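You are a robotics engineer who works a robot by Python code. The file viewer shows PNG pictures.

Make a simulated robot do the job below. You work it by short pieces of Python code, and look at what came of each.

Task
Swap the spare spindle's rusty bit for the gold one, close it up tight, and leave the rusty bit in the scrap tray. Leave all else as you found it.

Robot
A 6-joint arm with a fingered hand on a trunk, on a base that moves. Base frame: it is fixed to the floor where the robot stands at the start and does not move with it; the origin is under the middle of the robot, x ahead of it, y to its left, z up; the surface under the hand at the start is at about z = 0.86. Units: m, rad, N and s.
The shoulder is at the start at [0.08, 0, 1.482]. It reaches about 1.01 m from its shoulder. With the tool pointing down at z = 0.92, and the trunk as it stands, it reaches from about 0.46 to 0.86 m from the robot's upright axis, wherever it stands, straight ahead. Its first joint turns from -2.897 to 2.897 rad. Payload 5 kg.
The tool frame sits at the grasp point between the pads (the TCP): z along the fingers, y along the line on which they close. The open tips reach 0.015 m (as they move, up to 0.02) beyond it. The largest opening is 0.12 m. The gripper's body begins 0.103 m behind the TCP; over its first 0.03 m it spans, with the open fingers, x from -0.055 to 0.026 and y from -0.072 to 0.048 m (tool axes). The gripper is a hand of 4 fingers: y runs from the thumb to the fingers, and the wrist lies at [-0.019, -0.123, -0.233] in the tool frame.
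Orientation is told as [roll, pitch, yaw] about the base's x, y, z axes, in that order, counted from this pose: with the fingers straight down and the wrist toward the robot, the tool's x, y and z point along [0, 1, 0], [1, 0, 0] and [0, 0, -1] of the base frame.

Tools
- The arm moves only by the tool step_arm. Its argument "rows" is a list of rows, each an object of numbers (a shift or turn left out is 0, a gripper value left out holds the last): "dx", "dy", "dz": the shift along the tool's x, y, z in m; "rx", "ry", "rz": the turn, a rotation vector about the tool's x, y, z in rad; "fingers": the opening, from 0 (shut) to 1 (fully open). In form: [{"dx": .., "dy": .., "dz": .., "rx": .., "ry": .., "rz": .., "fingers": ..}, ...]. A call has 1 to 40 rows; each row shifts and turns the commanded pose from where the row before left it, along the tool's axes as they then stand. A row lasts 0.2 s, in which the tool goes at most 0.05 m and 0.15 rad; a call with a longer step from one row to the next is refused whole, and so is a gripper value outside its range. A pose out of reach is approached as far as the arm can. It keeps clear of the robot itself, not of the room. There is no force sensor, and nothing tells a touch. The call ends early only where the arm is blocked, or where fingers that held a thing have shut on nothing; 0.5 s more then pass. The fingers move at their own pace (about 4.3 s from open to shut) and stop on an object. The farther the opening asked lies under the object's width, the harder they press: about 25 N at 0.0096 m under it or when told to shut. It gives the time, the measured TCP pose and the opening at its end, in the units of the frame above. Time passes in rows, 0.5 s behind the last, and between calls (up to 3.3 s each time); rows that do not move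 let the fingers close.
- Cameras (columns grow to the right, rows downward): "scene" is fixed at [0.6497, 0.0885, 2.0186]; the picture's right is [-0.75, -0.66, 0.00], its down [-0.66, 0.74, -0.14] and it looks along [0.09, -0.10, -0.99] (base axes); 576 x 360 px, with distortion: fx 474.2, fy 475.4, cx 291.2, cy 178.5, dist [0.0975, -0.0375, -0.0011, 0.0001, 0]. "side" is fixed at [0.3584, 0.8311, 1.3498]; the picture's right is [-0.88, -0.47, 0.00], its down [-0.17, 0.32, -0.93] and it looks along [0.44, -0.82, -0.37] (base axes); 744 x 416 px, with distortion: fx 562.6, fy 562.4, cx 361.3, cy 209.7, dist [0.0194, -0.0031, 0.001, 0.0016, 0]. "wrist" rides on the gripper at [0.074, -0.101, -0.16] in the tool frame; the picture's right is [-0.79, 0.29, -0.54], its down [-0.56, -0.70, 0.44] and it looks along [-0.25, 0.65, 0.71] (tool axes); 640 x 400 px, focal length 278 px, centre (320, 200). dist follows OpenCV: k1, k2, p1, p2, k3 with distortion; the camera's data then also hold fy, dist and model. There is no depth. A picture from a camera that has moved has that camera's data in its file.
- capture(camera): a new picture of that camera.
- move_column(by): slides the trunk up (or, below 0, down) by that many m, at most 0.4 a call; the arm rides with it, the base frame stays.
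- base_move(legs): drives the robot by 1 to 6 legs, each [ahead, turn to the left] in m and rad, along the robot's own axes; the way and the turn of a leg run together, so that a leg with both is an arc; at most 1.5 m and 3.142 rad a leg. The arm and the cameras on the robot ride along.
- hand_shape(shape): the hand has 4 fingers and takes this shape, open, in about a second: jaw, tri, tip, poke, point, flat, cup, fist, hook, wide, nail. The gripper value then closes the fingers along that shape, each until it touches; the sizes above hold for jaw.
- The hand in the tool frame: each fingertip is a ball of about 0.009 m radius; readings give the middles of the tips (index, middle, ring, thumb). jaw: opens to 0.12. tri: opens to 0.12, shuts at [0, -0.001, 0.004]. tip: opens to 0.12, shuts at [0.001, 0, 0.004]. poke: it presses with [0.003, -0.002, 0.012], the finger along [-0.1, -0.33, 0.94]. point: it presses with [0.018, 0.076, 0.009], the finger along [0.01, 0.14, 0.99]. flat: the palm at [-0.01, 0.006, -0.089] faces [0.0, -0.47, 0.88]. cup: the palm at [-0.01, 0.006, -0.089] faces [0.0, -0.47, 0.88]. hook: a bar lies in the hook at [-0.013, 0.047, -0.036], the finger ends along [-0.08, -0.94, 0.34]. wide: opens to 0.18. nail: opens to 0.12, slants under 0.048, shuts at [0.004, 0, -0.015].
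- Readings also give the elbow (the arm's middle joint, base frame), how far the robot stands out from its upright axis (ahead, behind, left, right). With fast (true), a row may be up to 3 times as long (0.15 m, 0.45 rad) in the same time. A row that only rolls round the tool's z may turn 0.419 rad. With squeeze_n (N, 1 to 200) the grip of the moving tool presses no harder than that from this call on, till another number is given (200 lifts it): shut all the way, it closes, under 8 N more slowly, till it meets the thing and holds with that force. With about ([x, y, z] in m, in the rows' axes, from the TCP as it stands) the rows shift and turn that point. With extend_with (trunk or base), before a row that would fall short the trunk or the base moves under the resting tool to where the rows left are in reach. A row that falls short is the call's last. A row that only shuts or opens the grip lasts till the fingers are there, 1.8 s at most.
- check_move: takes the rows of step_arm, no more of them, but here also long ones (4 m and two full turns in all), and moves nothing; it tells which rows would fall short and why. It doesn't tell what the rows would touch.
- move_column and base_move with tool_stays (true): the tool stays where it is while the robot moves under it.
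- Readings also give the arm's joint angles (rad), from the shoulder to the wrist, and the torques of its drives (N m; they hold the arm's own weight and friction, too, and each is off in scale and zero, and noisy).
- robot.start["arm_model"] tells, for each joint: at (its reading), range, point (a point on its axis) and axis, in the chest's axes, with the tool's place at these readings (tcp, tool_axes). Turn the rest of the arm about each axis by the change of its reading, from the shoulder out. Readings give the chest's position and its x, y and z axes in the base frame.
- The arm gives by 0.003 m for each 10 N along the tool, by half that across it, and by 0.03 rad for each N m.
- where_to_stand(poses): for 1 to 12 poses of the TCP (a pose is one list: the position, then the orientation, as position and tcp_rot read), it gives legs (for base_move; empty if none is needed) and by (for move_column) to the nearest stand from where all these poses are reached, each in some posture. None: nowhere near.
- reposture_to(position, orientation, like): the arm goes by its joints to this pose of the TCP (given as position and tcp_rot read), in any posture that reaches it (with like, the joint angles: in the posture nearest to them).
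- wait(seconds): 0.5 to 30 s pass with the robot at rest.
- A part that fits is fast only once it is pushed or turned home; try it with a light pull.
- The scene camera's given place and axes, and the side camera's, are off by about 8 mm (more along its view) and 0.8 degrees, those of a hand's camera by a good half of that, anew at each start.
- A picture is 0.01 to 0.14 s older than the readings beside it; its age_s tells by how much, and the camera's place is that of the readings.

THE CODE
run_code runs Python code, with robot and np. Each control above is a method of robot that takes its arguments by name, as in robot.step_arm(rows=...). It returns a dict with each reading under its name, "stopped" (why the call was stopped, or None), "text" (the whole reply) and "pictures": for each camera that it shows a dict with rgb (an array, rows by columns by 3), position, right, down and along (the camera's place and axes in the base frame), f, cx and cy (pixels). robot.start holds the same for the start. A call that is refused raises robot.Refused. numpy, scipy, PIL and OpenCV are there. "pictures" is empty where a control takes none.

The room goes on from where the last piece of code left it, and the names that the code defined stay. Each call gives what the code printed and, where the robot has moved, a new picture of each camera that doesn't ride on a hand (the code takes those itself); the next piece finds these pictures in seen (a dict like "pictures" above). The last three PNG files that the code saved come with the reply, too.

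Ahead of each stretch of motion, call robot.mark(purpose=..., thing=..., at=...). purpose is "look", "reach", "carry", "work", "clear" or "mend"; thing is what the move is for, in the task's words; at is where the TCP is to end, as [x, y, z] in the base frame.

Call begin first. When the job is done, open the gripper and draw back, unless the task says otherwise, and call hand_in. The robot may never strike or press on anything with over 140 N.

Request:
begin()

```text
The code runs in /workdir/runs/start0.
time_s: 0.0
position: [0.6184, -0.4404, 1.161]
tcp_rot: [0.0, -0.001, -0.001]
width: 0.1194
shape: jaw
fingertips: [[0.0083, 0.068, 0.0038], [-0.0144, 0.0692, 0.005], [-0.036, 0.0697, 0.0001], [-0.0002, -0.069, 0.0024]]
joint angles: [0.836, 0.805, 0.0, 1.388, 0.468, -1.709, -0.654]
joint torques: [0.66, 25.67, -0.98, 9.7, 0.95, 0.82, 0.2]
elbow: [0.2954, -0.2359, 1.2257]
trunk travel left (down, up): [-0.761, 0.079]
robot x, y, heading: [-0.0027, 0.0004, 0.002]
stands out: [0.71, 0.296, 0.338, 0.514]
chest position: [-0.0003, -0.0005, 1.4808]
chest axes: [[1.0, 0.0, -0.0001], [0.0, 1.0, 0.0002], [0.0001, -0.0002, 1.0]]
at 0 s; pictures: scene, side
```

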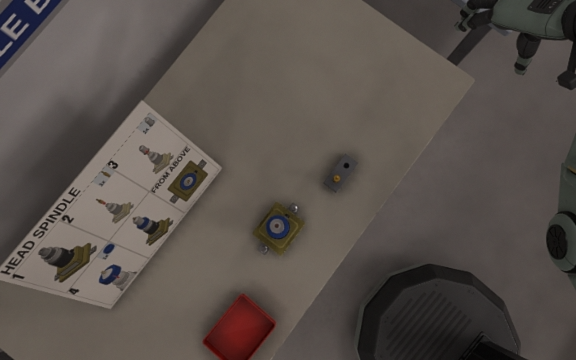

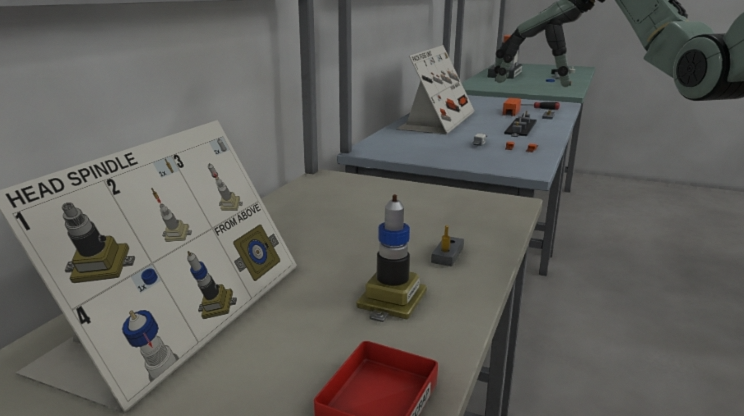

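```python
from PIL import Image
import cv2
print(robot.start.keys())
print(robot.start['text'])
print(robot.start['arm_model'])
P=robot.start['pictures']
for k,v in P.items():
    print(k,{a:b for a,b in v.items() if a!='rgb'})
def crop(p,box,s,name):
    im=Image.fromarray(p['rgb'] if isinstance(p,dict) else p).crop(box)
    im=im.resize((im.width*s,im.height*s),Image.BICUBIC); im.save(name)
crop(P['side'],(0,110,310,416),4,'a.png')
crop(P['side'],(330,180,490,340),7,'b.png')
crop(P['scene'],(230,140,380,270),8,'c.png')
```

```text
dict_keys(['stopped', 'text', 'time_s', 'position', 'tcp_rot', 'width', 'shape', 'fingertips', 'joint angles', 'joint torques', 'elbow', 'trunk travel left (down, up)', 'robot x, y, heading', 'stands out', 'chest position', 'chest axes', 'pictures', 'arm_model'])
time_s: 0.0
position: [0.6184, -0.4404, 1.161]
tcp_rot: [0.0, -0.001, -0.001]
width: 0.1194
shape: jaw
fingertips: [[0.0083, 0.068, 0.0038], [-0.0144, 0.0692, 0.005], [-0.036, 0.0697, 0.0001], [-0.0002, -0.069, 0.0024]]
joint angles: [0.836, 0.805, 0.0, 1.388, 0.468, -1.709, -0.654]
joint torques: [0.66, 25.67, -0.98, 9.7, 0.95, 0.82, 0.2]
elbow: [0.2954, -0.2359, 1.2257]
trunk travel left (down, up): [-0.761, 0.079]
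robot x, y, heading: [-0.0027, 0.0004, 0.002]
stands out: [0.71, 0.296, 0.338, 0.514]
chest position: [-0.0003, -0.0005, 1.4808]
chest axes: [[1.0, 0.0, -0.0001], [0.0, 1.0, 0.0002], [0.0001, -0.0002, 1.0]]
{'at': [0.83566, 0.80547, 0.0, 1.38754, 0.4674, -1.70868, -0.65415], 'range': [[-2.86234, 2.86234], [-1.15192, 2.16421], [0.0, 0.0], [0.03491, 2.56563], [-2.86234, 2.86234], [-2.00713, 2.00713], [-3.00197, 3.00197]], 'point': [[0.0799, 0.0003, 0.1051], [0.0799, 0.0002, 0.0001], [0.1389, -0.0651, -0.0845], [0.2948, -0.2374, -0.254], [0.3692, -0.3197, -0.2221], [0.4952, -0.459, -0.0873], [0.5373, -0.459, -0.1432]], 'axis': [[0.0001, -0.0002, -1.0], [-0.7417, -0.6707, 0.0], [0.0, 0.0, 0.0], [-0.7417, -0.6707, 0.0], [0.545, -0.6026, 0.583], [-0.486, -0.7936, -0.366], [0.6018, -0.0002, -0.7986]], 'slides': [False, False, False, False, False, False, False], 'tcp': [0.6181, -0.4396, -0.3203], 'tool_axes': [[0.0001, 1.0, -0.0002], [1.0, -0.0001, 0.0], [0.0, -0.0002, -1.0]]}
scene {'position': array([0.6497, 0.0885, 2.0186]), 'right': array([-0.7495, -0.662 ,  0.    ]), 'down': array([-0.6557,  0.7424, -0.1375]), 'along': array([ 0.091 , -0.1031, -0.9905]), 'f': 474.2, 'cx': 291.2, 'cy': 178.5, 'fy': 475.4, 'dist': array([ 0.0975, -0.0375, -0.0011,  0.0001,  0.    ]), 'model': 'radial', 'age_s': 0.055}
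wrist {'position': array([ 0.5175, -0.3678,  1.3212]), 'right': array([ 0.2893, -0.7886,  0.5426]), 'down': array([-0.6997, -0.5611, -0.4423]), 'along': array([ 0.6532, -0.2517, -0.7141]), 'f': 277.6, 'cx': 320.0, 'cy': 200.0, 'age_s': 0.056}
side {'position': array([0.3584, 0.8311, 1.3498]), 'right': array([-0.8816, -0.472 ,  0.    ]), 'down': array([-0.1733,  0.3237, -0.9302]), 'along': array([ 0.439 , -0.82  , -0.3671]), 'f': 562.6, 'cx': 361.3, 'cy': 209.7, 'fy': 562.4, 'dist': array([ 0.0194, -0.0031,  0.001 ,  0.0016,  0.    ]), 'model': 'radial', 'age_s': 0.098}
at 0 s; pictures: a.png, b.png, c.png
```

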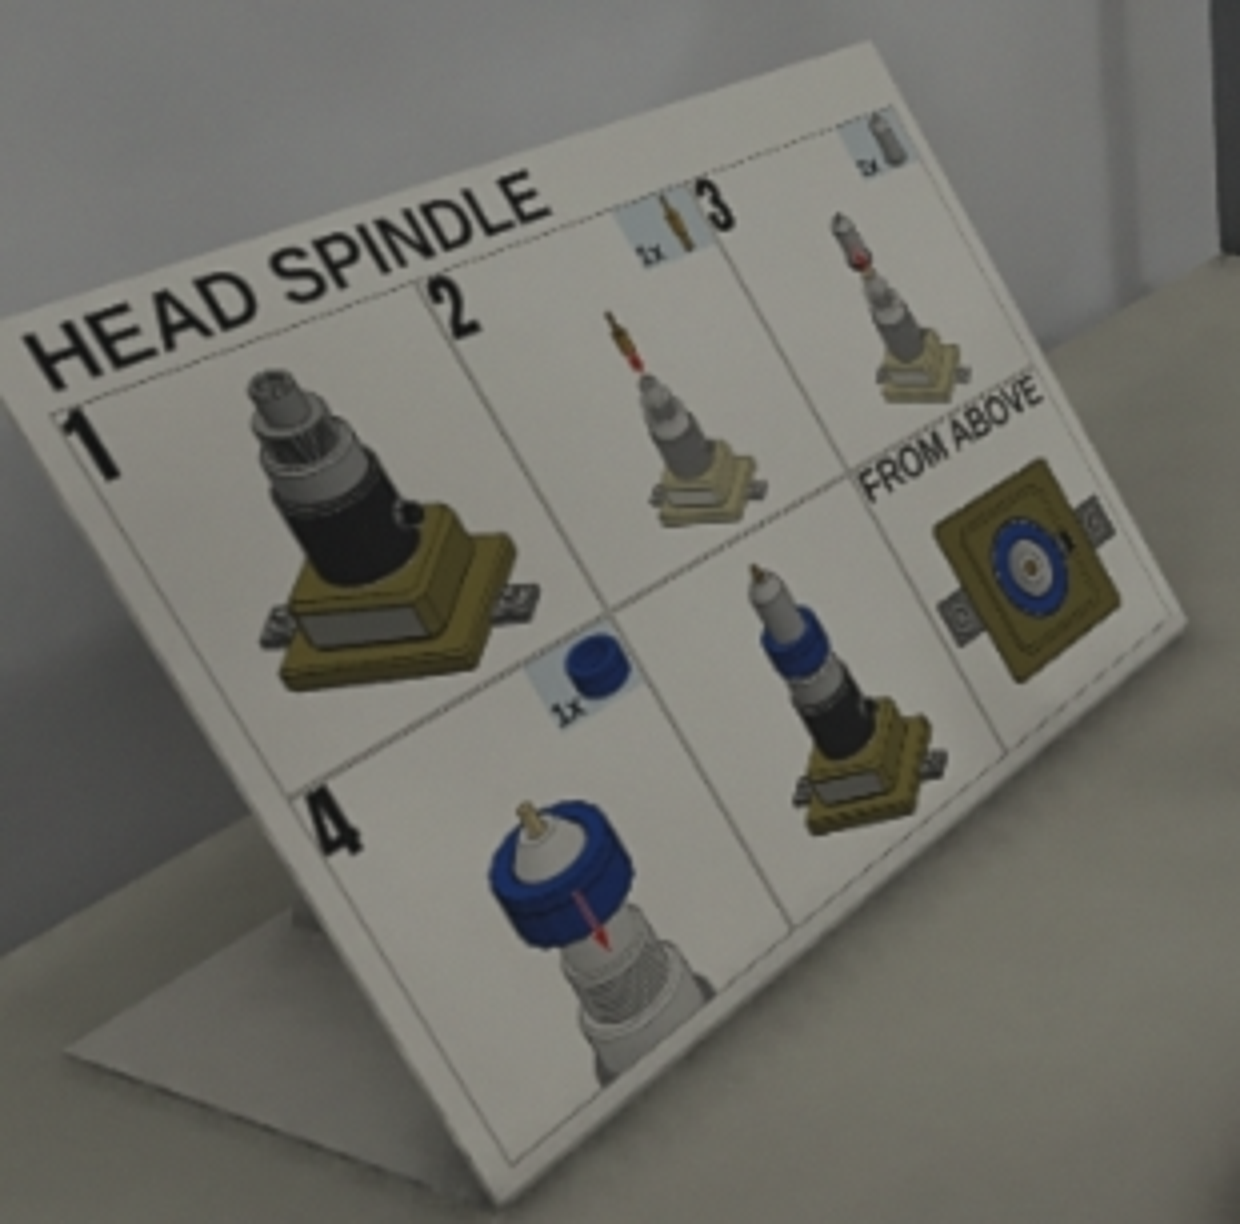

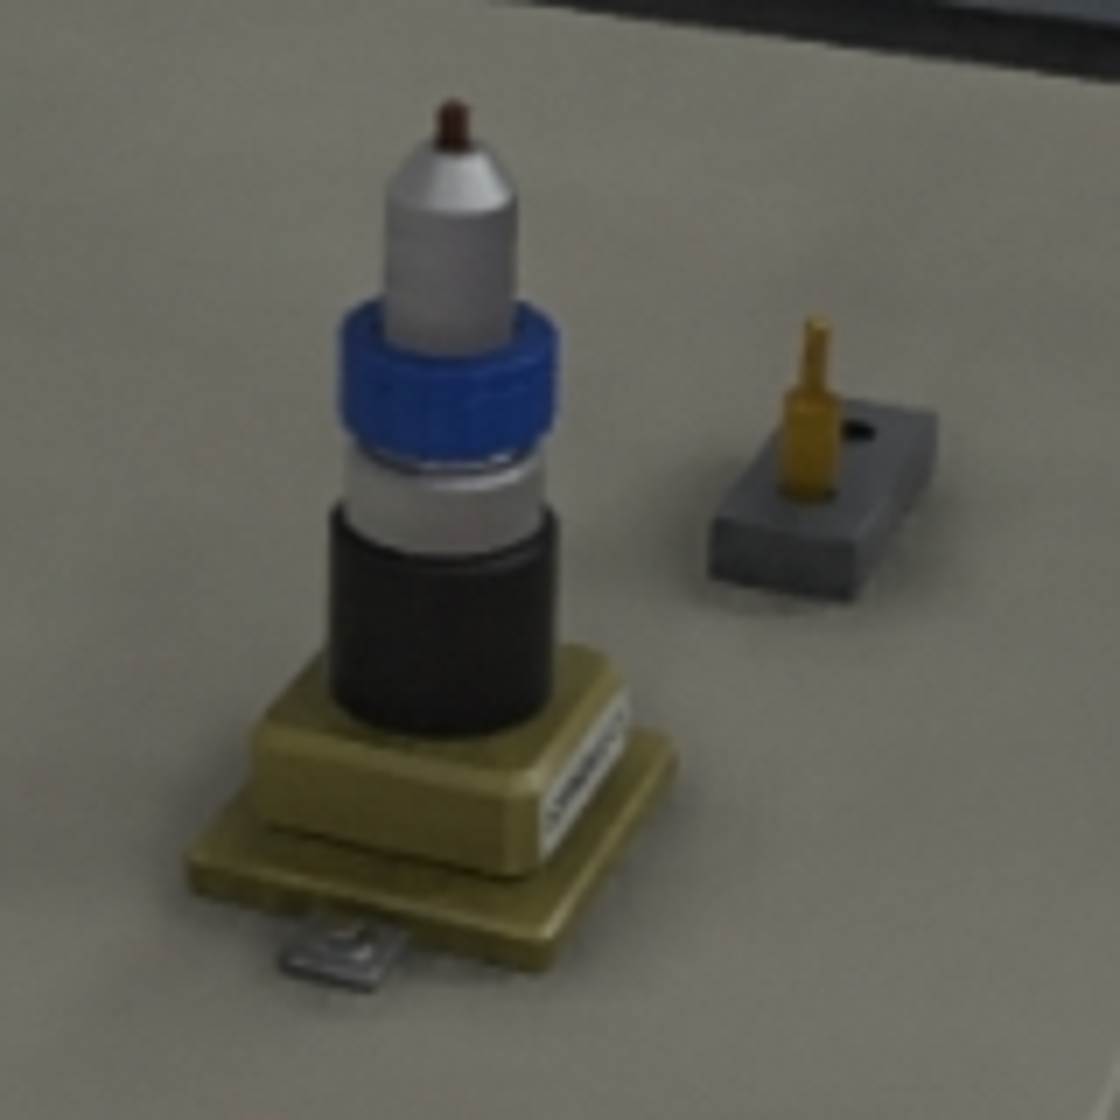

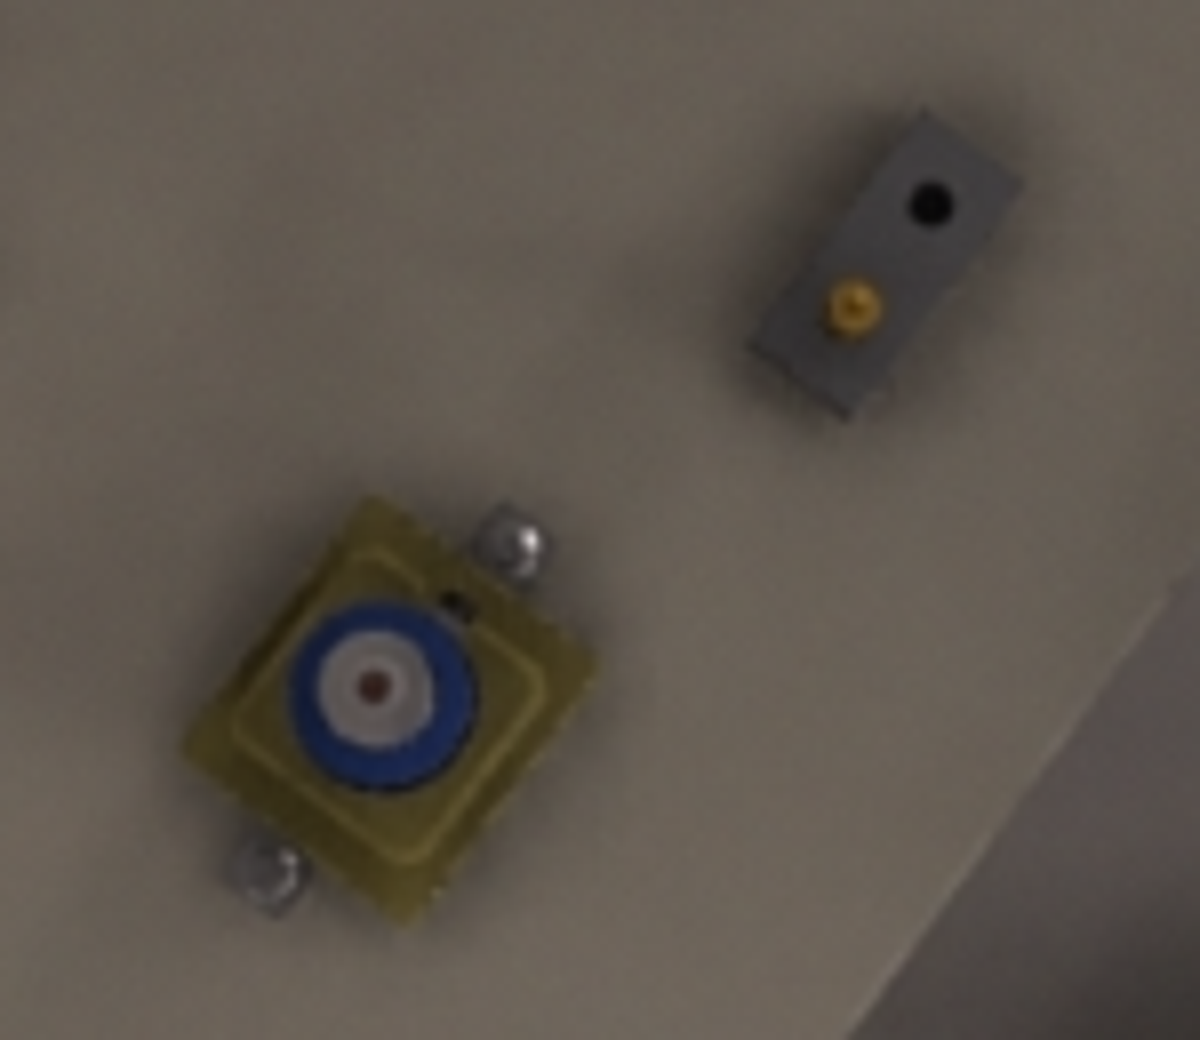

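```python
def cap(cam,n=1):
    ims=[]
    for i in range(n):
        r=robot.capture(camera=cam); p=r['pictures'][cam]; ims.append(p['rgb'].astype(float))
    p=dict(p); p['rgb']=np.clip(np.mean(ims,0),0,255).astype(np.uint8); p['fl']=np.mean(ims,0)
    return p
S=cap('side',12); T=cap('scene',12); W=cap('wrist',4)
def crop(p,box,s,name,gain=1.0):
    a=p['fl'] if 'fl' in p else p['rgb'].astype(float)
    a=a[box[1]:box[3],box[0]:box[2]]
    a=cv2.resize(a,None,fx=s,fy=s,interpolation=cv2.INTER_CUBIC)*gain
    Image.fromarray(np.clip(a,0,255).astype(np.uint8)).save(name)
crop(W,(0,0,640,400),2,'a.png',1.4)
crop(S,(340,185,480,330),8,'b.png',1.7)
crop(T,(0,90,230,320),5,'c.png',1.7)
print(robot.capture(camera='side')['text'])
```

```text
taken
at 0 s; pictures: a.png, b.png, c.png
```

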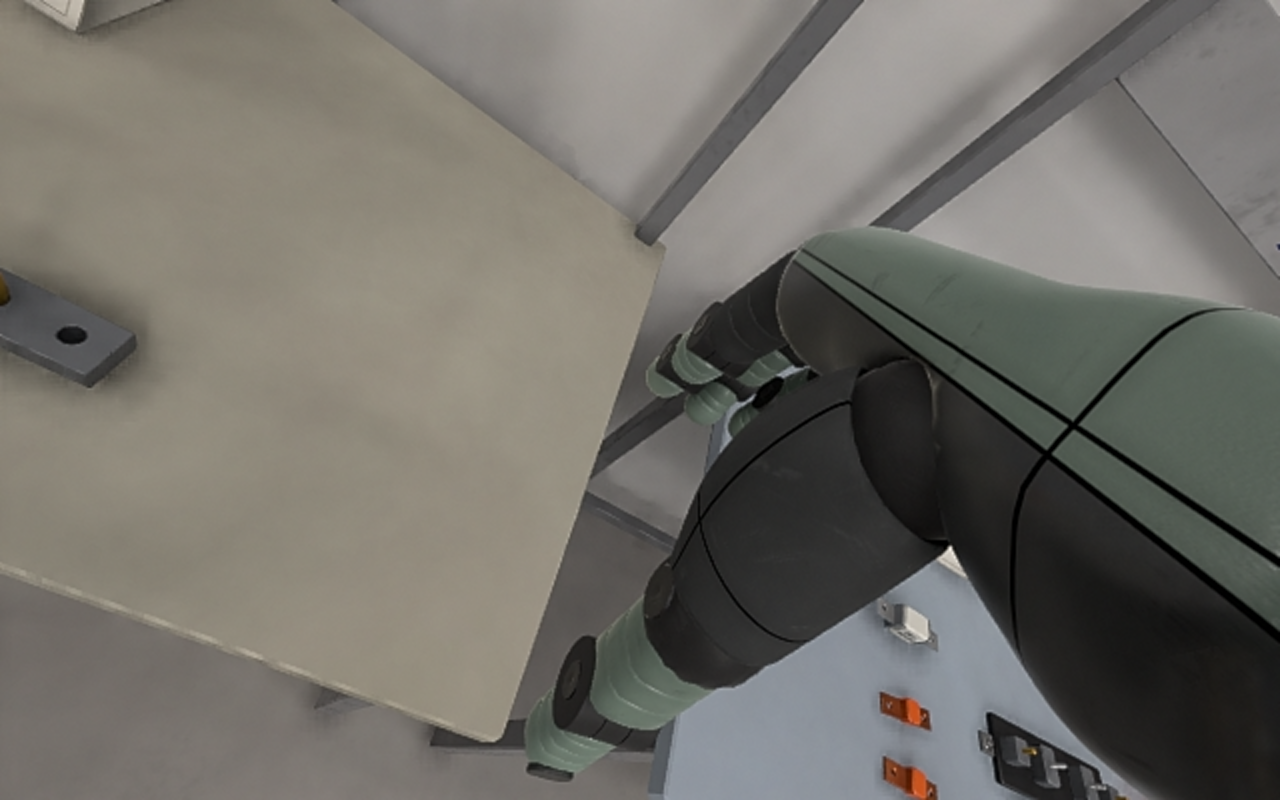

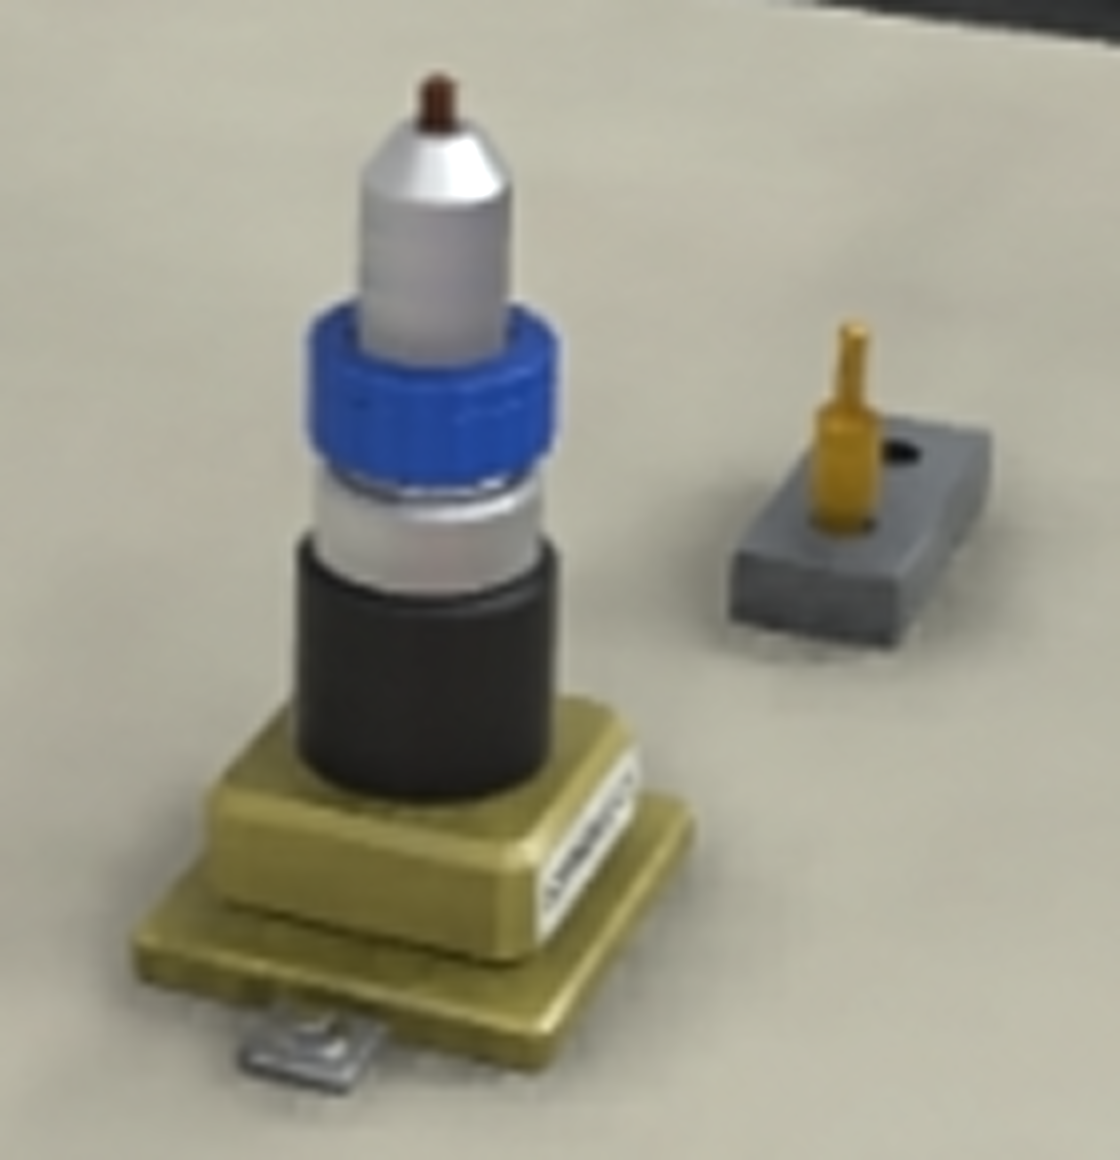

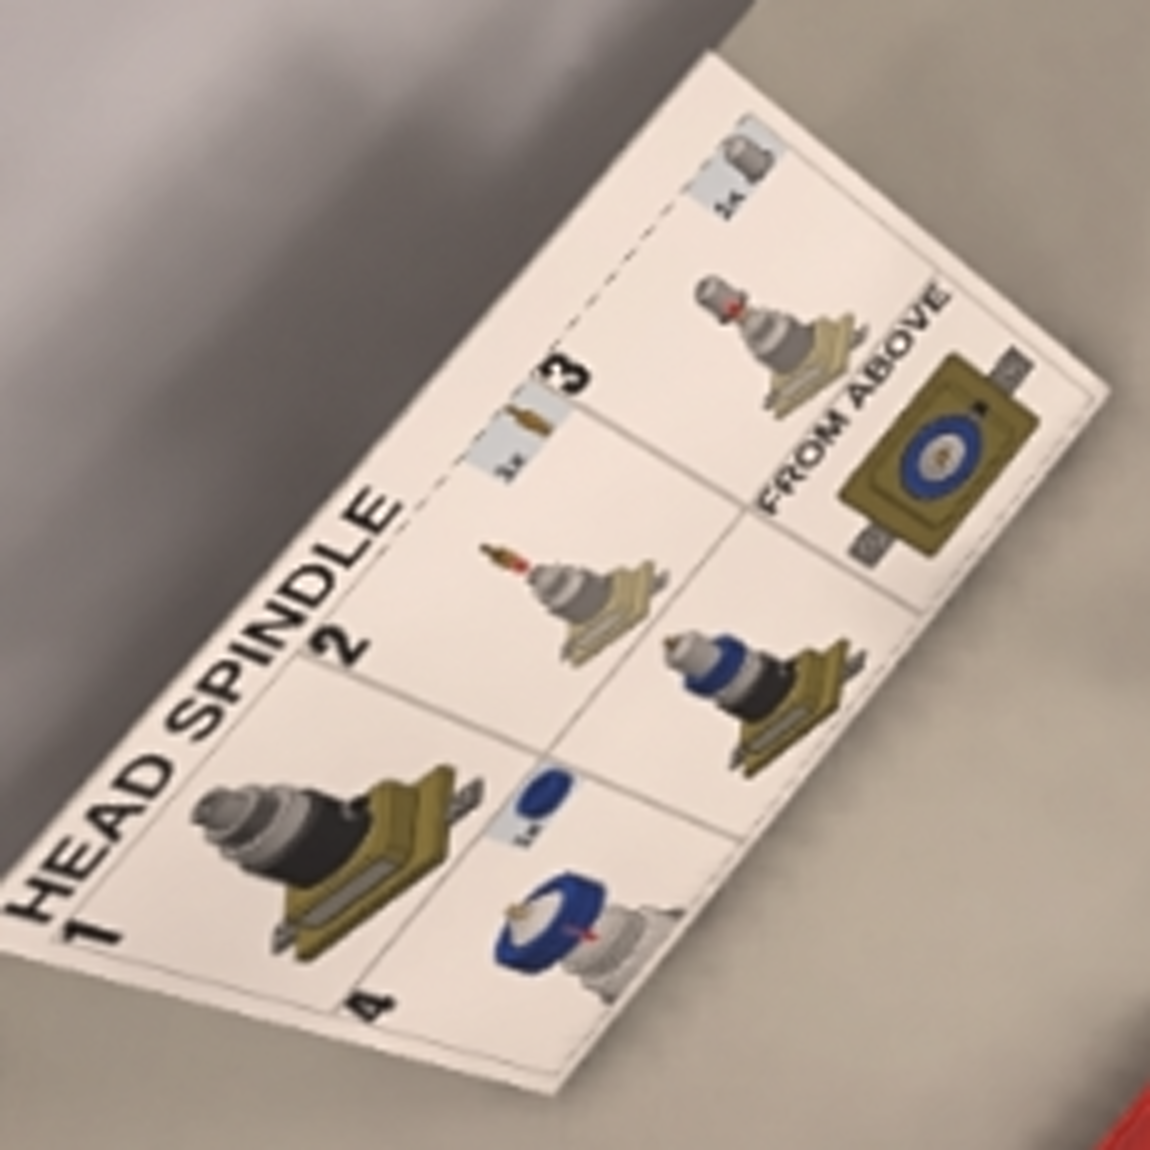

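```python
from scipy.spatial.transform import Rotation as Rot
from scipy.optimize import least_squares
np.set_printoptions(precision=4,suppress=True,linewidth=160)
def camR(p):
    R=np.array([p['right'],p['down'],p['along']]).T
    u,s,vt=np.linalg.svd(R); return u@vt
def K(p): return np.array([[p['f'],0,p['cx']],[0,p.get('fy',p['f']),p['cy']],[0,0,1.]])
def ray(p,uv):
    d=np.array(p.get('dist',np.zeros(5)),float)
    x=cv2.undistortPoints(np.array([[uv]],float),K(p),d)[0,0]
    v=camR(p)@np.array([x[0],x[1],1]); return np.array(p['position'],float),v/np.linalg.norm(v)
def proj(p,X):
    X=np.atleast_2d(X); c=(X-p['position'])@camR(p)
    d=np.array(p.get('dist',np.zeros(5)),float)
    return cv2.projectPoints(c.astype(float),np.zeros(3),np.zeros(3),K(p),d)[0][:,0].squeeze()
def tri(*obs):
    A=np.zeros((3,3));b=np.zeros(3);rs=[]
    for p,uv in obs:
        o,v=ray(p,uv);M=np.eye(3)-np.outer(v,v);A+=M;b+=M@o;rs.append((o,M))
    X=np.linalg.solve(A,b);return X,[np.linalg.norm(M@(X-o)) for o,M in rs]
def onz(p,uv,z):
    o,v=ray(p,uv);return o+v*(z-o[2])/v[2]
sb=lambda x,y:(340+x/8,185+y/8)
tb=lambda x,y:(230+x/8,140+y/8)
print('rusty tip',tri((S,sb(438,80)),(T,tb(374,686))))
print('ring top',tri((S,sb(433,342)),(T,tb(384,696))))
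print('gold tip',tri((S,sb(853,327)),(T,tb(855,305))))
print('hole',tri((S,sb(898,453)),(T,tb(931,204))))
print('bolt',tri((S,sb(316,1030)),(T,tb(268,873))))
print('table corner',tri((S,(542,199)),(T,(474,80)),(W,(248,371))))
print('hole',tri((S,sb(898,453)),(T,tb(931,204)),(W,(35.5,167.5))))
for uv in [(243,293),(276,323),(203,340)]: print(onz(T,uv,0.89))
for uv in [(363,342),(438,362),(314,401)]: print(onz(S,uv,0.89))
R0=np.array([[0,1,0],[1,0,0],[0,0,-1.]]).T
def toolR(rpy): return Rot.from_euler('xyz',rpy).as_matrix()@R0
st=robot.start
tips=np.array(st['position'])+np.array(st['fingertips'])@toolR(st['tcp_rot']).T
print(proj(S,tips),proj(T,tips),proj(W,tips))
crop(S,(470,0,630,110),7,'a.png',1.7)
crop(T,(440,0,576,100),8,'b.png',1.7)
crop(S,(50,190,150,290),10,'c.png',1.7)
```

```text
rusty tip (array([0.6987, 0.0805, 1.0497]), [np.float64(0.0022150696940003226), np.float64(0.0022150696940002853)])
ring top (array([0.6981, 0.0804, 0.9942]), [np.float64(0.002671584883451176), np.float64(0.002671584883451348)])
gold tip (array([ 0.6721, -0.0938,  0.9372]), [np.float64(0.0012878416319486595), np.float64(0.0012878416319487933)])
hole (array([ 0.6755, -0.1413,  0.8849]), [np.float64(0.0007144545067912989), np.float64(0.0007144545067913175)])
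bolt (array([0.6937, 0.1409, 0.8704]), [np.float64(0.001521450941554326), np.float64(0.001521450941554393)])
table corner (array([ 0.5784, -0.5221,  0.865 ]), [np.float64(0.0019999506102099324), np.float64(0.0047841895837722696), np.float64(0.004628453821476256)])
hole (array([ 0.6756, -0.1429,  0.8832]), [np.float64(0.0013325319736709421), np.float64(0.0012757913032206164), np.float64(0.0011210545143011076)])
[0.6604 0.2447 0.89  ]
[0.559  0.2437 0.89  ]
[0.6591 0.3799 0.89  ]
[0.6692 0.2458 0.89  ]
[0.5611 0.2386 0.89  ]
[0.6645 0.3793 0.89  ]
[[499.8834  80.5453]
 [502.0561  79.6734]
 [504.5993  76.1953]
 [565.2713  83.9314]] [[459.8763  22.6044]
 [467.0054  13.6528]
 [475.2959   3.7408]
 [521.6017  65.0238]] [[332.1691 189.0971]
 [351.2742 203.1799]
 [372.7383 213.6995]
 [281.2461 361.6397]]
at 0 s; pictures: a.png, b.png, c.png
```

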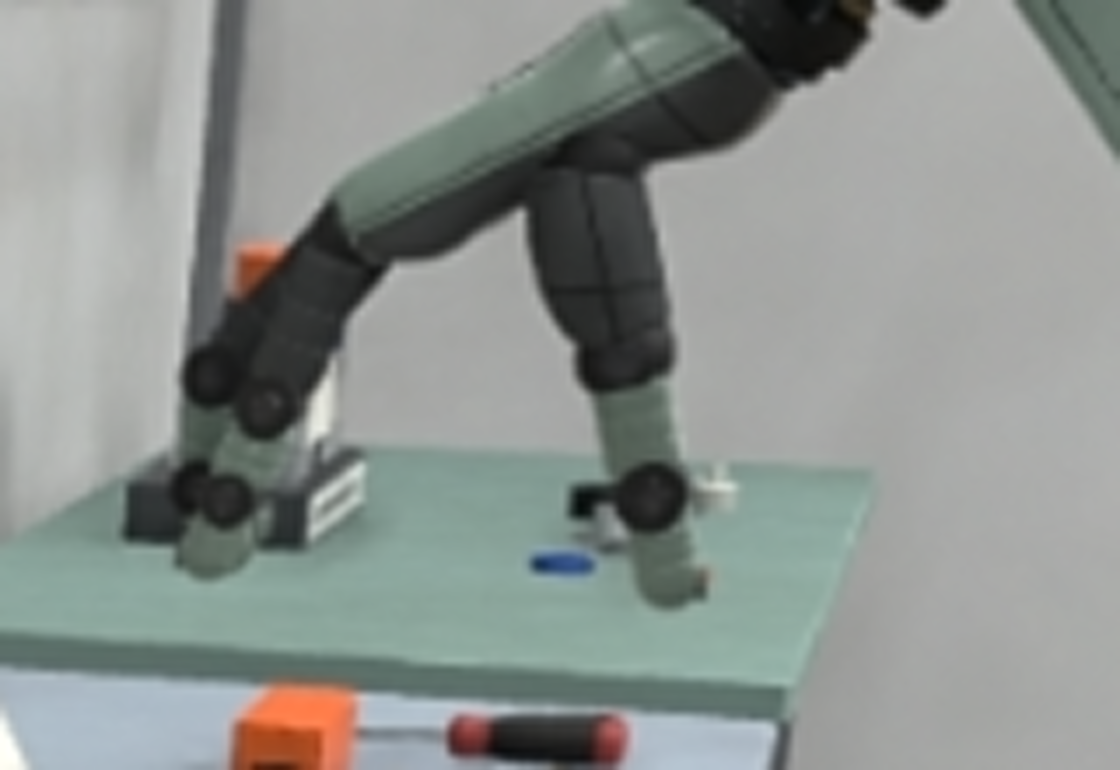

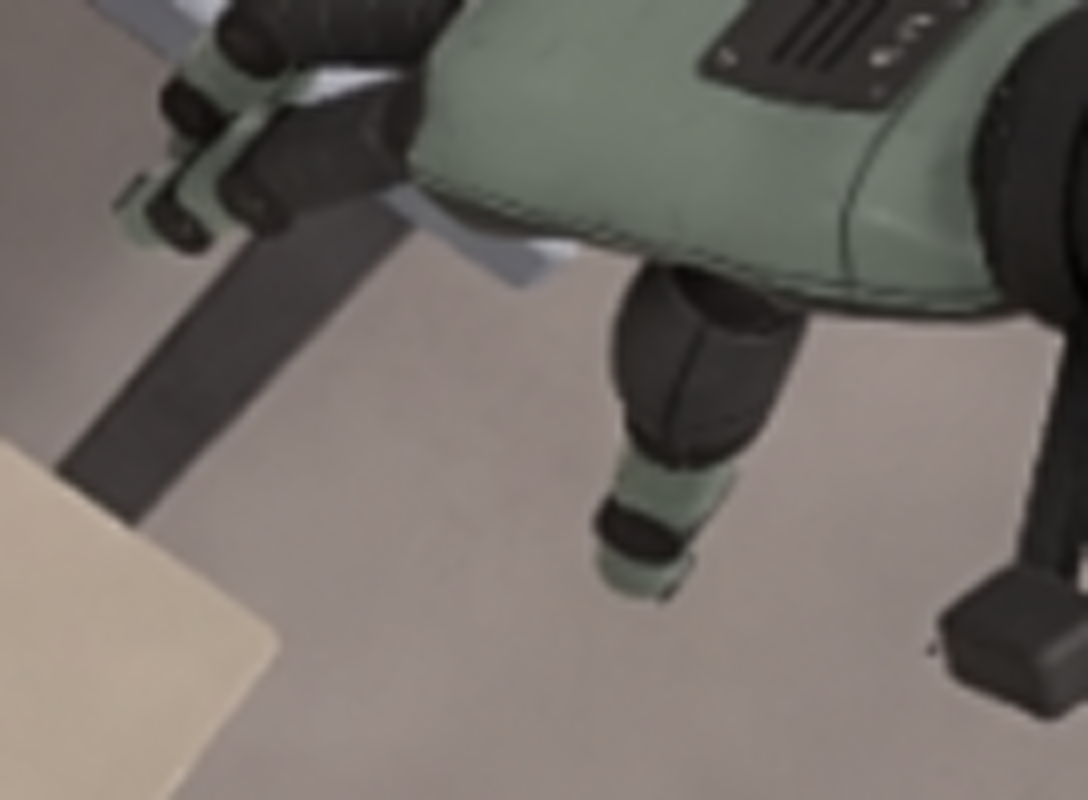

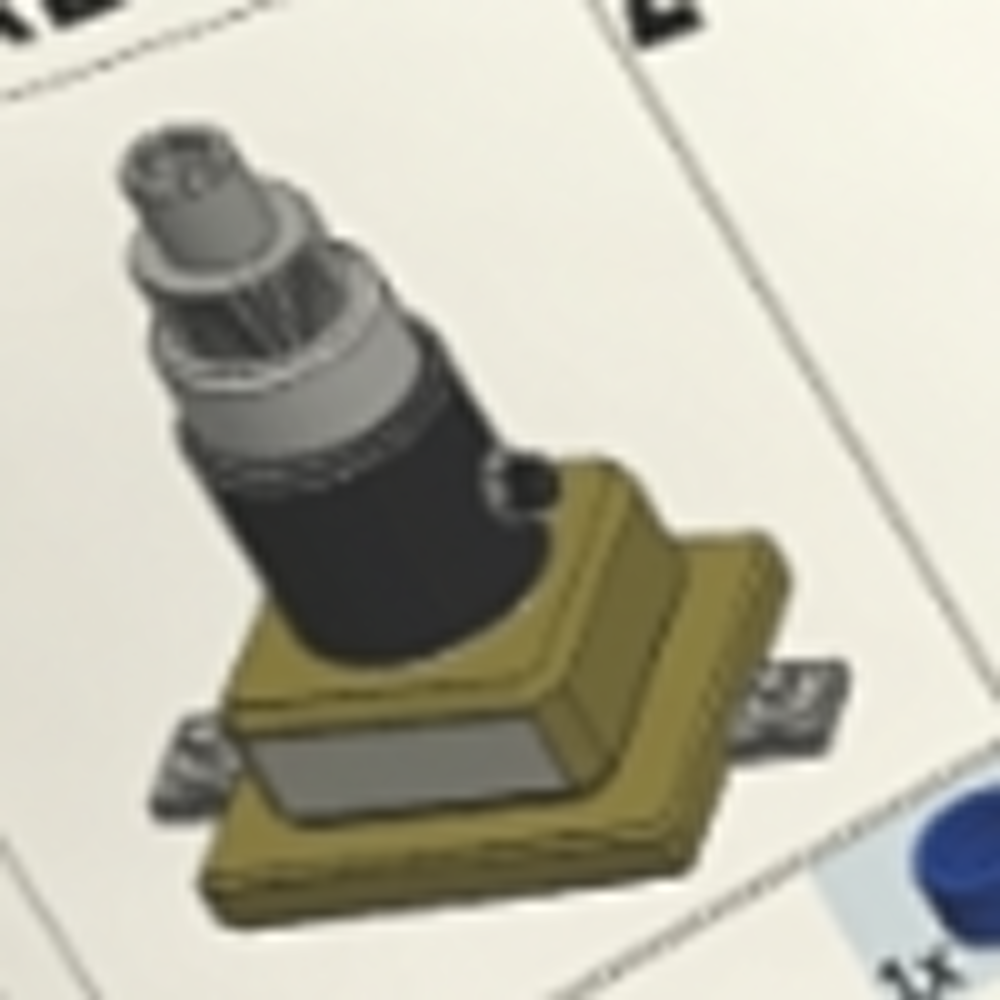

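```python
AM=robot.start['arm_model']
q0=np.array(AM['at']);rng=np.array(AM['range']);pts=np.array(AM['point']);axs=np.array(AM['axis'])
idx=[0,1,3,4,5,6]
def fk(q,chest=np.array(st['chest position']),allp=False):
    R=np.eye(3);t=np.zeros(3);ps=[]
    for i in idx:
        ps.append(R@pts[i]+t+chest)
        Ri=Rot.from_rotvec(axs[i]/np.linalg.norm(axs[i])*(q[i]-q0[i])).as_matrix()
        t=t+R@(pts[i]-Ri@pts[i]);R=R@Ri
    out=(R@np.array(AM['tcp'])+t+chest,R@np.array(AM['tool_axes']).T)
    return out+(np.array(ps),) if allp else out
def ik(p,R,q,chest=np.array(st['chest position'])):
    def f(x):
        qq=np.zeros(7);qq[idx]=x;a,b=fk(qq,chest)
        return np.r_[a-p,0.3*Rot.from_matrix(b@R.T).as_rotvec()]
    s=least_squares(f,np.clip(q[idx],rng[idx,0]+1e-4,rng[idx,1]-1e-4),bounds=(rng[idx,0],rng[idx,1]))
    qq=np.zeros(7);qq[idx]=s.x;return qq,np.linalg.norm(s.fun)
for z in (0.982,1.08):
  for sg in (1,-1):
    q=q0.copy()
    for y in np.linspace(-0.44,0.08,6): q,e=ik(np.array([0.698,y,z]),toolR([0,0,0]),q)
    for yaw in range(0,181,20):
        q,e=ik(np.array([0.698,0.08,z]),toolR([0,0,sg*np.radians(yaw)]),q)
        print(z,sg*yaw,q.round(2),round(e,4),fk(q,allp=True)[2][2].round(2))
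print('card',tri((S,(297,265)),(T,(222,168))),tri((S,(217,120)),(T,(142,100))),tri((S,(125,411)),(T,(111,308))))
```

```text
0.982 0 [-0.12  0.34  0.    1.65 -0.08 -1.35  0.11] 0.0 [0.25 0.02 1.11]
0.982 20 [-0.04  0.37  0.    1.61  0.19 -1.36 -0.29] 0.0 [0.26 0.01 1.12]
0.982 40 [ 0.03  0.43  0.    1.51  0.41 -1.44 -0.67] 0.0 [ 0.29 -0.01  1.13]
0.982 60 [ 0.06  0.53  0.    1.35  0.57 -1.56 -1.02] 0.0 [ 0.32 -0.02  1.15]
0.982 80 [ 0.07  0.65  0.    1.13  0.65 -1.68 -1.36] 0.0 [ 0.36 -0.02  1.18]
0.982 100 [ 0.06  0.8   0.    0.86  0.64 -1.78 -1.7 ] 0.0 [ 0.4  -0.02  1.22]
0.982 120 [ 0.02  1.    0.    0.44  0.55 -1.79 -2.09] 0.0 [ 0.44 -0.01  1.3 ]
0.982 140 [-0.02  1.13  0.    0.21  0.42 -1.79 -2.42] 0.0161 [0.46 0.01 1.34]
0.982 160 [-0.08  1.13  0.    0.21  0.26 -1.87 -2.71] 0.0284 [0.46 0.03 1.34]
0.982 180 [-0.13  1.14  0.    0.21  0.09 -1.92 -3.  ] 0.0322 [0.46 0.05 1.34]
0.982 0 [-0.12  0.34  0.    1.65 -0.08 -1.35  0.11] 0.0 [0.25 0.02 1.11]
0.982 -20 [-0.21  0.36  0.    1.62 -0.33 -1.42  0.51] 0.0 [0.26 0.04 1.11]
0.982 -40 [-0.27  0.42  0.    1.53 -0.52 -1.55  0.88] 0.0 [0.27 0.05 1.13]
0.982 -60 [-0.32  0.51  0.    1.38 -0.64 -1.7   1.22] 0.0 [0.3  0.07 1.15]
0.982 -80 [-0.33  0.63  0.    1.17 -0.67 -1.85  1.55] 0.0 [0.34 0.09 1.17]
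0.982 -100 [-0.32  0.77  0.    0.91 -0.61 -1.95  1.91] 0.0 [0.38 0.1  1.22]
0.982 -120 [-0.29  0.96  0.    0.54 -0.46 -1.96  2.31] 0.0 [0.42 0.1  1.28]
0.982 -140 [-0.24  1.12  0.    0.21 -0.28 -1.88  2.67] 0.0133 [0.45 0.09 1.34]
0.982 -160 [-0.19  1.13  0.    0.21 -0.1  -1.92  2.97] 0.027 [0.46 0.07 1.34]
0.982 -180 [-0.08  1.21  0.    0.05  0.06 -1.83  3.  ] 0.0786 [0.47 0.03 1.37]
1.08 0 [-0.12  0.44  0.    1.8  -0.07 -1.61  0.1 ] 0.0 [0.29 0.03 1.13]
1.08 20 [-0.04  0.47  0.    1.76  0.18 -1.61 -0.24] 0.0 [0.3  0.01 1.13]
1.08 40 [ 0.03  0.52  0.    1.66  0.41 -1.67 -0.57] 0.0 [ 0.32 -0.01  1.15]
1.08 60 [ 0.06  0.61  0.    1.51  0.58 -1.76 -0.89] 0.0 [ 0.34 -0.02  1.17]
1.08 80 [ 0.07  0.71  0.    1.31  0.68 -1.87 -1.21] 0.0 [ 0.37 -0.02  1.2 ]
1.08 100 [ 0.06  0.83  0.    1.08  0.69 -1.98 -1.54] 0.0 [ 0.41 -0.02  1.24]
1.08 120 [ 0.02  1.02  0.    0.68  0.61 -2.01 -1.94] 0.0115 [ 0.45 -0.01  1.3 ]
1.08 140 [-0.02  1.19  0.    0.34  0.45 -2.01 -2.33] 0.0039 [0.47 0.01 1.37]
1.08 160 [-0.08  1.28  0.    0.16  0.28 -2.01 -2.67] 0.008 [0.48 0.03 1.4 ]
1.08 180 [-0.13  1.31  0.    0.08  0.09 -2.01 -3.  ] 0.013 [0.48 0.05 1.41]
1.08 0 [-0.12  0.44  0.    1.8  -0.07 -1.61  0.1 ] 0.0 [0.29 0.03 1.13]
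1.08 -20 [-0.21  0.46  0.    1.78 -0.32 -1.66  0.43] 0.0 [0.29 0.04 1.13]
1.08 -40 [-0.27  0.51  0.    1.68 -0.53 -1.77  0.75] 0.0 [0.3  0.06 1.15]
1.08 -60 [-0.32  0.59  0.    1.54 -0.67 -1.9   1.07] 0.0 [0.33 0.08 1.17]
1.08 -80 [-0.33  0.69  0.    1.34 -0.73 -2.01  1.39] 0.0079 [0.35 0.09 1.19]
1.08 -100 [-0.31  0.91  0.    0.86 -0.66 -2.01  1.83] 0.0417 [0.41 0.11 1.26]
1.08 -120 [-0.29  1.2   0.    0.29 -0.47 -2.01  2.3 ] 0.0293 [0.46 0.11 1.37]
1.08 -140 [-0.24  1.33  0.    0.03 -0.29 -1.95  2.66] 0.0058 [0.47 0.1  1.42]
1.08 -160 [-0.19  1.32  0.    0.07 -0.11 -2.01  2.97] 0.0078 [0.48 0.08 1.42]
1.08 -180 [-0.09  1.34  0.    0.03  0.04 -1.99  3.  ] 0.0749 [0.48 0.04 1.42]
card (array([0.9017, 0.0631, 0.8706]), [np.float64(0.0028494533665805346), np.float64(0.0028494533665808937)]) (array([1.0503, 0.0746, 1.1286]), [np.float64(0.004913385428275373), np.float64(0.004913385428275418)]) (array([0.8725, 0.4768, 0.8644]), [np.float64(0.004417436723435443), np.float64(0.004417436723435422)])
at 0 s; pictures: none, as the robot has not moved
```

```python
cmd={'p':np.array(st['position'],float),'R':toolR(st['tcp_rot'])}
LOG=[];last=st
def Ry(yaw): return toolR([0,0,np.radians(yaw)])
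def mkrows(poses,fing=None):
    p,R=cmd['p'],cmd['R'];rows=[]
    for i,(p2,R2) in enumerate(poses):
        d=R.T@(p2-p);r=Rot.from_matrix(R.T@R2).as_rotvec()
        row={k:float(v) for k,v in zip(['dx','dy','dz','rx','ry','rz'],np.r_[d,r]) if abs(v)>1e-7}
        if fing is not None:
            f=fing[i] if hasattr(fing,'__len__') else fing
            if f is not None: row['fingers']=float(f)
        if not row: row={'dx':0.0}
        rows.append(row);p,R=p2,R2
    return rows
def show(r):
    print('t',r['time_s'],'pos',r['position'],'rot',np.degrees(r['tcp_rot']).round(2),'w',r['width'],'stopped',r['stopped'],'| err mm',((np.array(r['position'])-cmd['p'])*1000).round(1))
    print('   tips',r['fingertips'],'tq',r['joint torques'])
def run(poses,fing=None,**kw):
    global last
    r=robot.step_arm(rows=mkrows(poses,fing),**kw)
    cmd['p'],cmd['R']=np.array(poses[-1][0],float),poses[-1][1]
    last=r;LOG.append({k:v for k,v in r.items() if k!='pictures'});show(r)
    if r['stopped']: print(r['text'])
    return r
def path(wps,v=0.035,w=0.12,ease=True,blend=0.0):
    # wps: list of (p,R); polyline with rounded corners, eased speed
    P=[cmd['p']]+[np.array(a,float) for a,b in wps];Rs=[cmd['R']]+[b for a,b in wps]
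    L=[max(np.linalg.norm(P[i+1]-P[i])/v,np.linalg.norm(Rot.from_matrix(Rs[i].T@Rs[i+1]).as_rotvec())/w,1e-6) for i in range(len(wps))]
    c=np.r_[0,np.cumsum(L)]
    def at(s):
        s=np.clip(s,0,c[-1]);i=min(np.searchsorted(c,s,'right')-1,len(L)-1);u=(s-c[i])/L[i]
        return P[i]+(P[i+1]-P[i])*u,Rs[i]@Rot.from_rotvec(Rot.from_matrix(Rs[i].T@Rs[i+1]).as_rotvec()*u).as_matrix()
    n=max(1,int(np.ceil(c[-1]+(1.3 if ease and c[-1]>1.5 else 0))))
    wt=np.ones(n)
    if ease and n>=3: wt[0]=0.45;wt[-1]=0.35
    ss=np.cumsum(wt)/wt.sum()*c[-1];out=[]
    for s in ss:
        p,R=at(s);b=min(blend,s,c[-1]-s)
        if b>0: p=np.mean([at(s+x*b)[0] for x in np.linspace(-1,1,9)],0)
        out.append((p,R))
    return out
VIEWS={}
def look(name,n=3,fixed=True):
    v={'W':cap('wrist',n),'r':{k:x for k,x in last.items() if k!='pictures'}}
    if fixed: v['S']=cap('side',n+2);v['T']=cap('scene',n+2)
    VIEWS[name]=v;return v
VIEWS['start']={'W':W,'S':S,'T':T,'r':{k:x for k,x in st.items() if k!='pictures'}}
robot.mark(purpose='reach',thing='blue ring of the spare spindle',at=[0.698,0.080,0.986])
r=robot.hand_shape(shape='tri');show(r)
r=run(path([([0.67,-0.07,1.115],Ry(-25))]),fing=0.8)
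v=look('a1');crop(v['W'],(0,0,640,400),2,'a.png',1.4)
print(r['text'])
```

```text
t 0.9 pos [0.6183, -0.4404, 1.161] rot [ 0.   -0.06 -0.06] w 0.1182 stopped None | err mm [-0.1  0.   0. ]
   tips [[0.0107, 0.0682, 0.0035], [-0.0113, 0.0695, 0.0051], [-0.0324, -0.009, -0.0635], [-0.0005, -0.0692, 0.0021]] tq [0.15, 24.97, -0.75, 9.82, 0.86, 0.84, 0.24]
t 4.0 pos [0.6675, -0.069, 1.1157] rot [ -0.17   0.06 -24.92] w 0.0988 stopped None | err mm [-2.5  1.   0.7]
   tips [[0.0117, 0.0565, 0.0056], [-0.0121, 0.0569, 0.0048], [-0.0322, -0.0089, -0.0657], [-0.0005, -0.0587, 0.0039]] tq [0.39, 18.5, -0.73, 9.45, -0.13, 1.2, 0.23]
time_s: 4.0
position: [0.6675, -0.069, 1.1157]
tcp_rot: [-0.003, 0.001, -0.435]
width: 0.0988
shape: tri
fingertips: [[0.0117, 0.0565, 0.0056], [-0.0121, 0.0569, 0.0048], [-0.0322, -0.0089, -0.0657], [-0.0005, -0.0587, 0.0039]]
joint angles: [0.073, 0.438, 0.0, 1.944, -0.222, -1.763, 0.25]
joint torques: [0.39, 18.5, -0.73, 9.45, -0.13, 1.2, 0.23]
elbow: [0.2846, -0.0144, 1.1272]
joints allow a turn about the tool's z of: [0.873, -1.571]
trunk travel left (down, up): [-0.761, 0.079]
robot x, y, heading: [-0.0027, 0.0004, 0.002]
stands out: [0.748, 0.296, 0.338, 0.338]
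chest position: [-0.0003, -0.0007, 1.4808]
chest axes: [[1.0, 0.0, -0.0001], [0.0, 1.0, 0.0003], [0.0001, -0.0003, 1.0]]
at 4 s; pictures: scene, side, a.png
```

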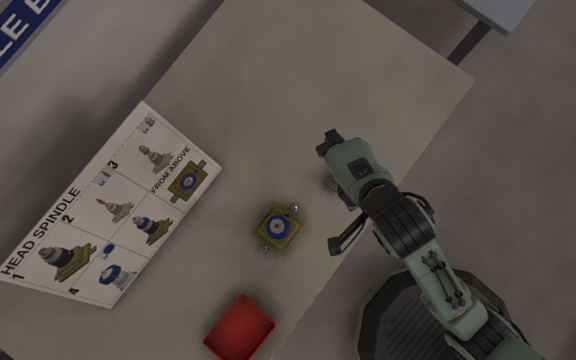

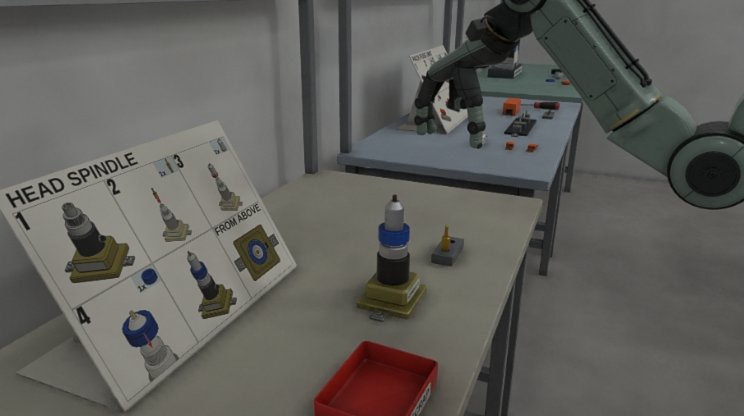

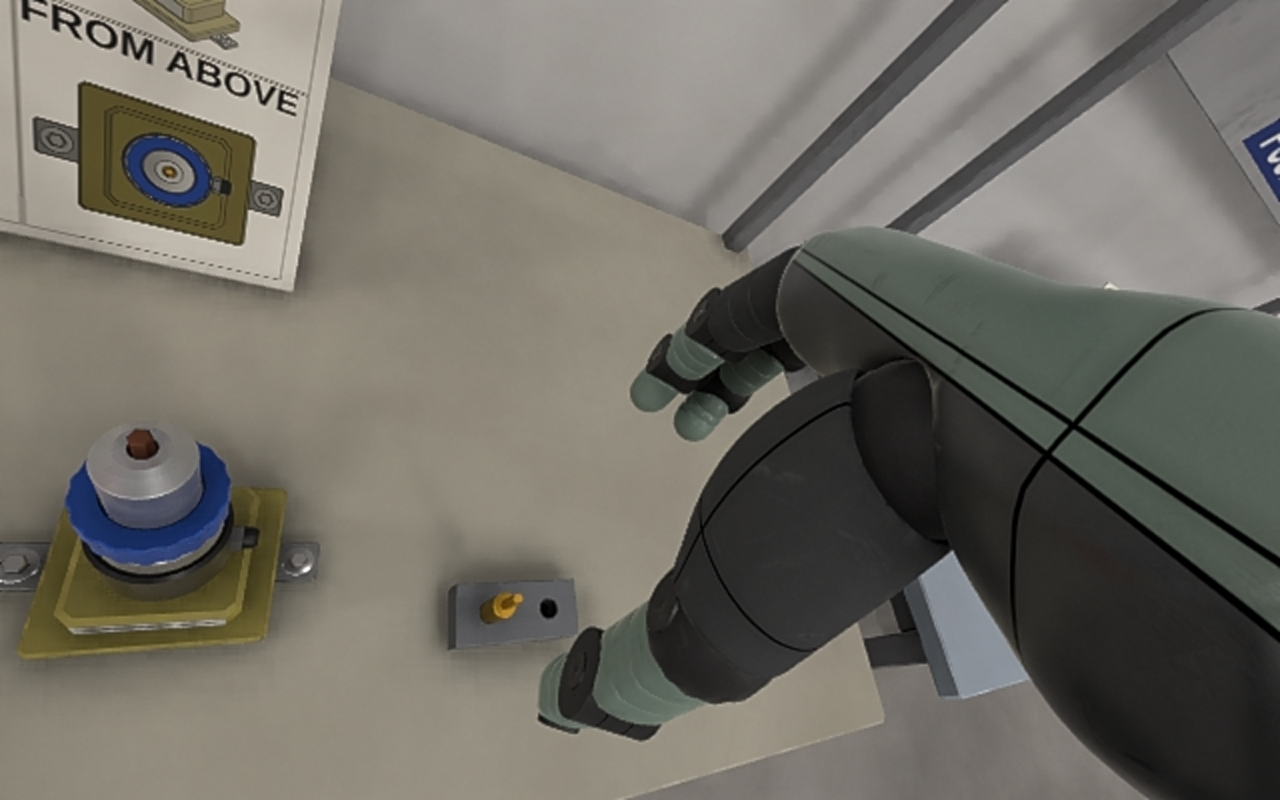

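```python
Rt=toolR(st['tcp_rot']);cW_p=Rt.T@(W['position']-np.array(st['position']));cW_R=Rt.T@camR(W)
print(cW_p,cW_R)
W1=v['W']
def toolfromcam(Wp):
    R=camR(Wp)@cW_R.T;return Wp['position']-R@cW_p,R
p,R=toolfromcam(W1);print(p,np.degrees(Rot.from_matrix(R@R0.T).as_euler('xyz')))
print(robot.capture(camera='wrist').keys())
print(robot.check_move(rows=[{'dx':0.0}]))
crop(W1,(0,200,170,340),7,'a.png',1.5)
crop(W1,(210,270,310,340),10,'b.png',1.5)
crop(v['S'],(400,40,530,160),8,'c.png',1.7)
print(proj(W1,[0.6987,0.0805,1.0497]),proj(W1,[0.6721,-0.0938,0.9372]),proj(W1,[0.6755,-0.1413,0.8849]))
```

```text
[ 0.0725 -0.1008 -0.1603] [[-0.7883 -0.5618 -0.251 ]
 [ 0.2907 -0.6996  0.6528]
 [-0.5423  0.4416  0.7148]]
[ 0.6688 -0.0684  1.1153] [ -0.1152  -0.0812 -25.1337]
dict_keys(['stopped', 'text', 'taken', 'pictures'])
{'stopped': None, 'text': 'every row is in reach\nfingertips at the last pose, as now bent (base frame): [[0.726, -0.082, 1.11], [0.716, -0.104, 1.11], [0.647, -0.095, 1.181], [0.616, -0.044, 1.111]]', 'every row is in reach': '', 'fingertips at the last pose, as now bent (base frame)': [[0.726, -0.082, 1.11], [0.716, -0.104, 1.11], [0.647, -0.095, 1.181], [0.616, -0.044, 1.111]], 'pictures': {}}
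[ 74.9449 218.4605] [257.5807 299.7272] [274.906  304.9514]
at 4 s; pictures: scene, side, a.png, b.png, c.png
```

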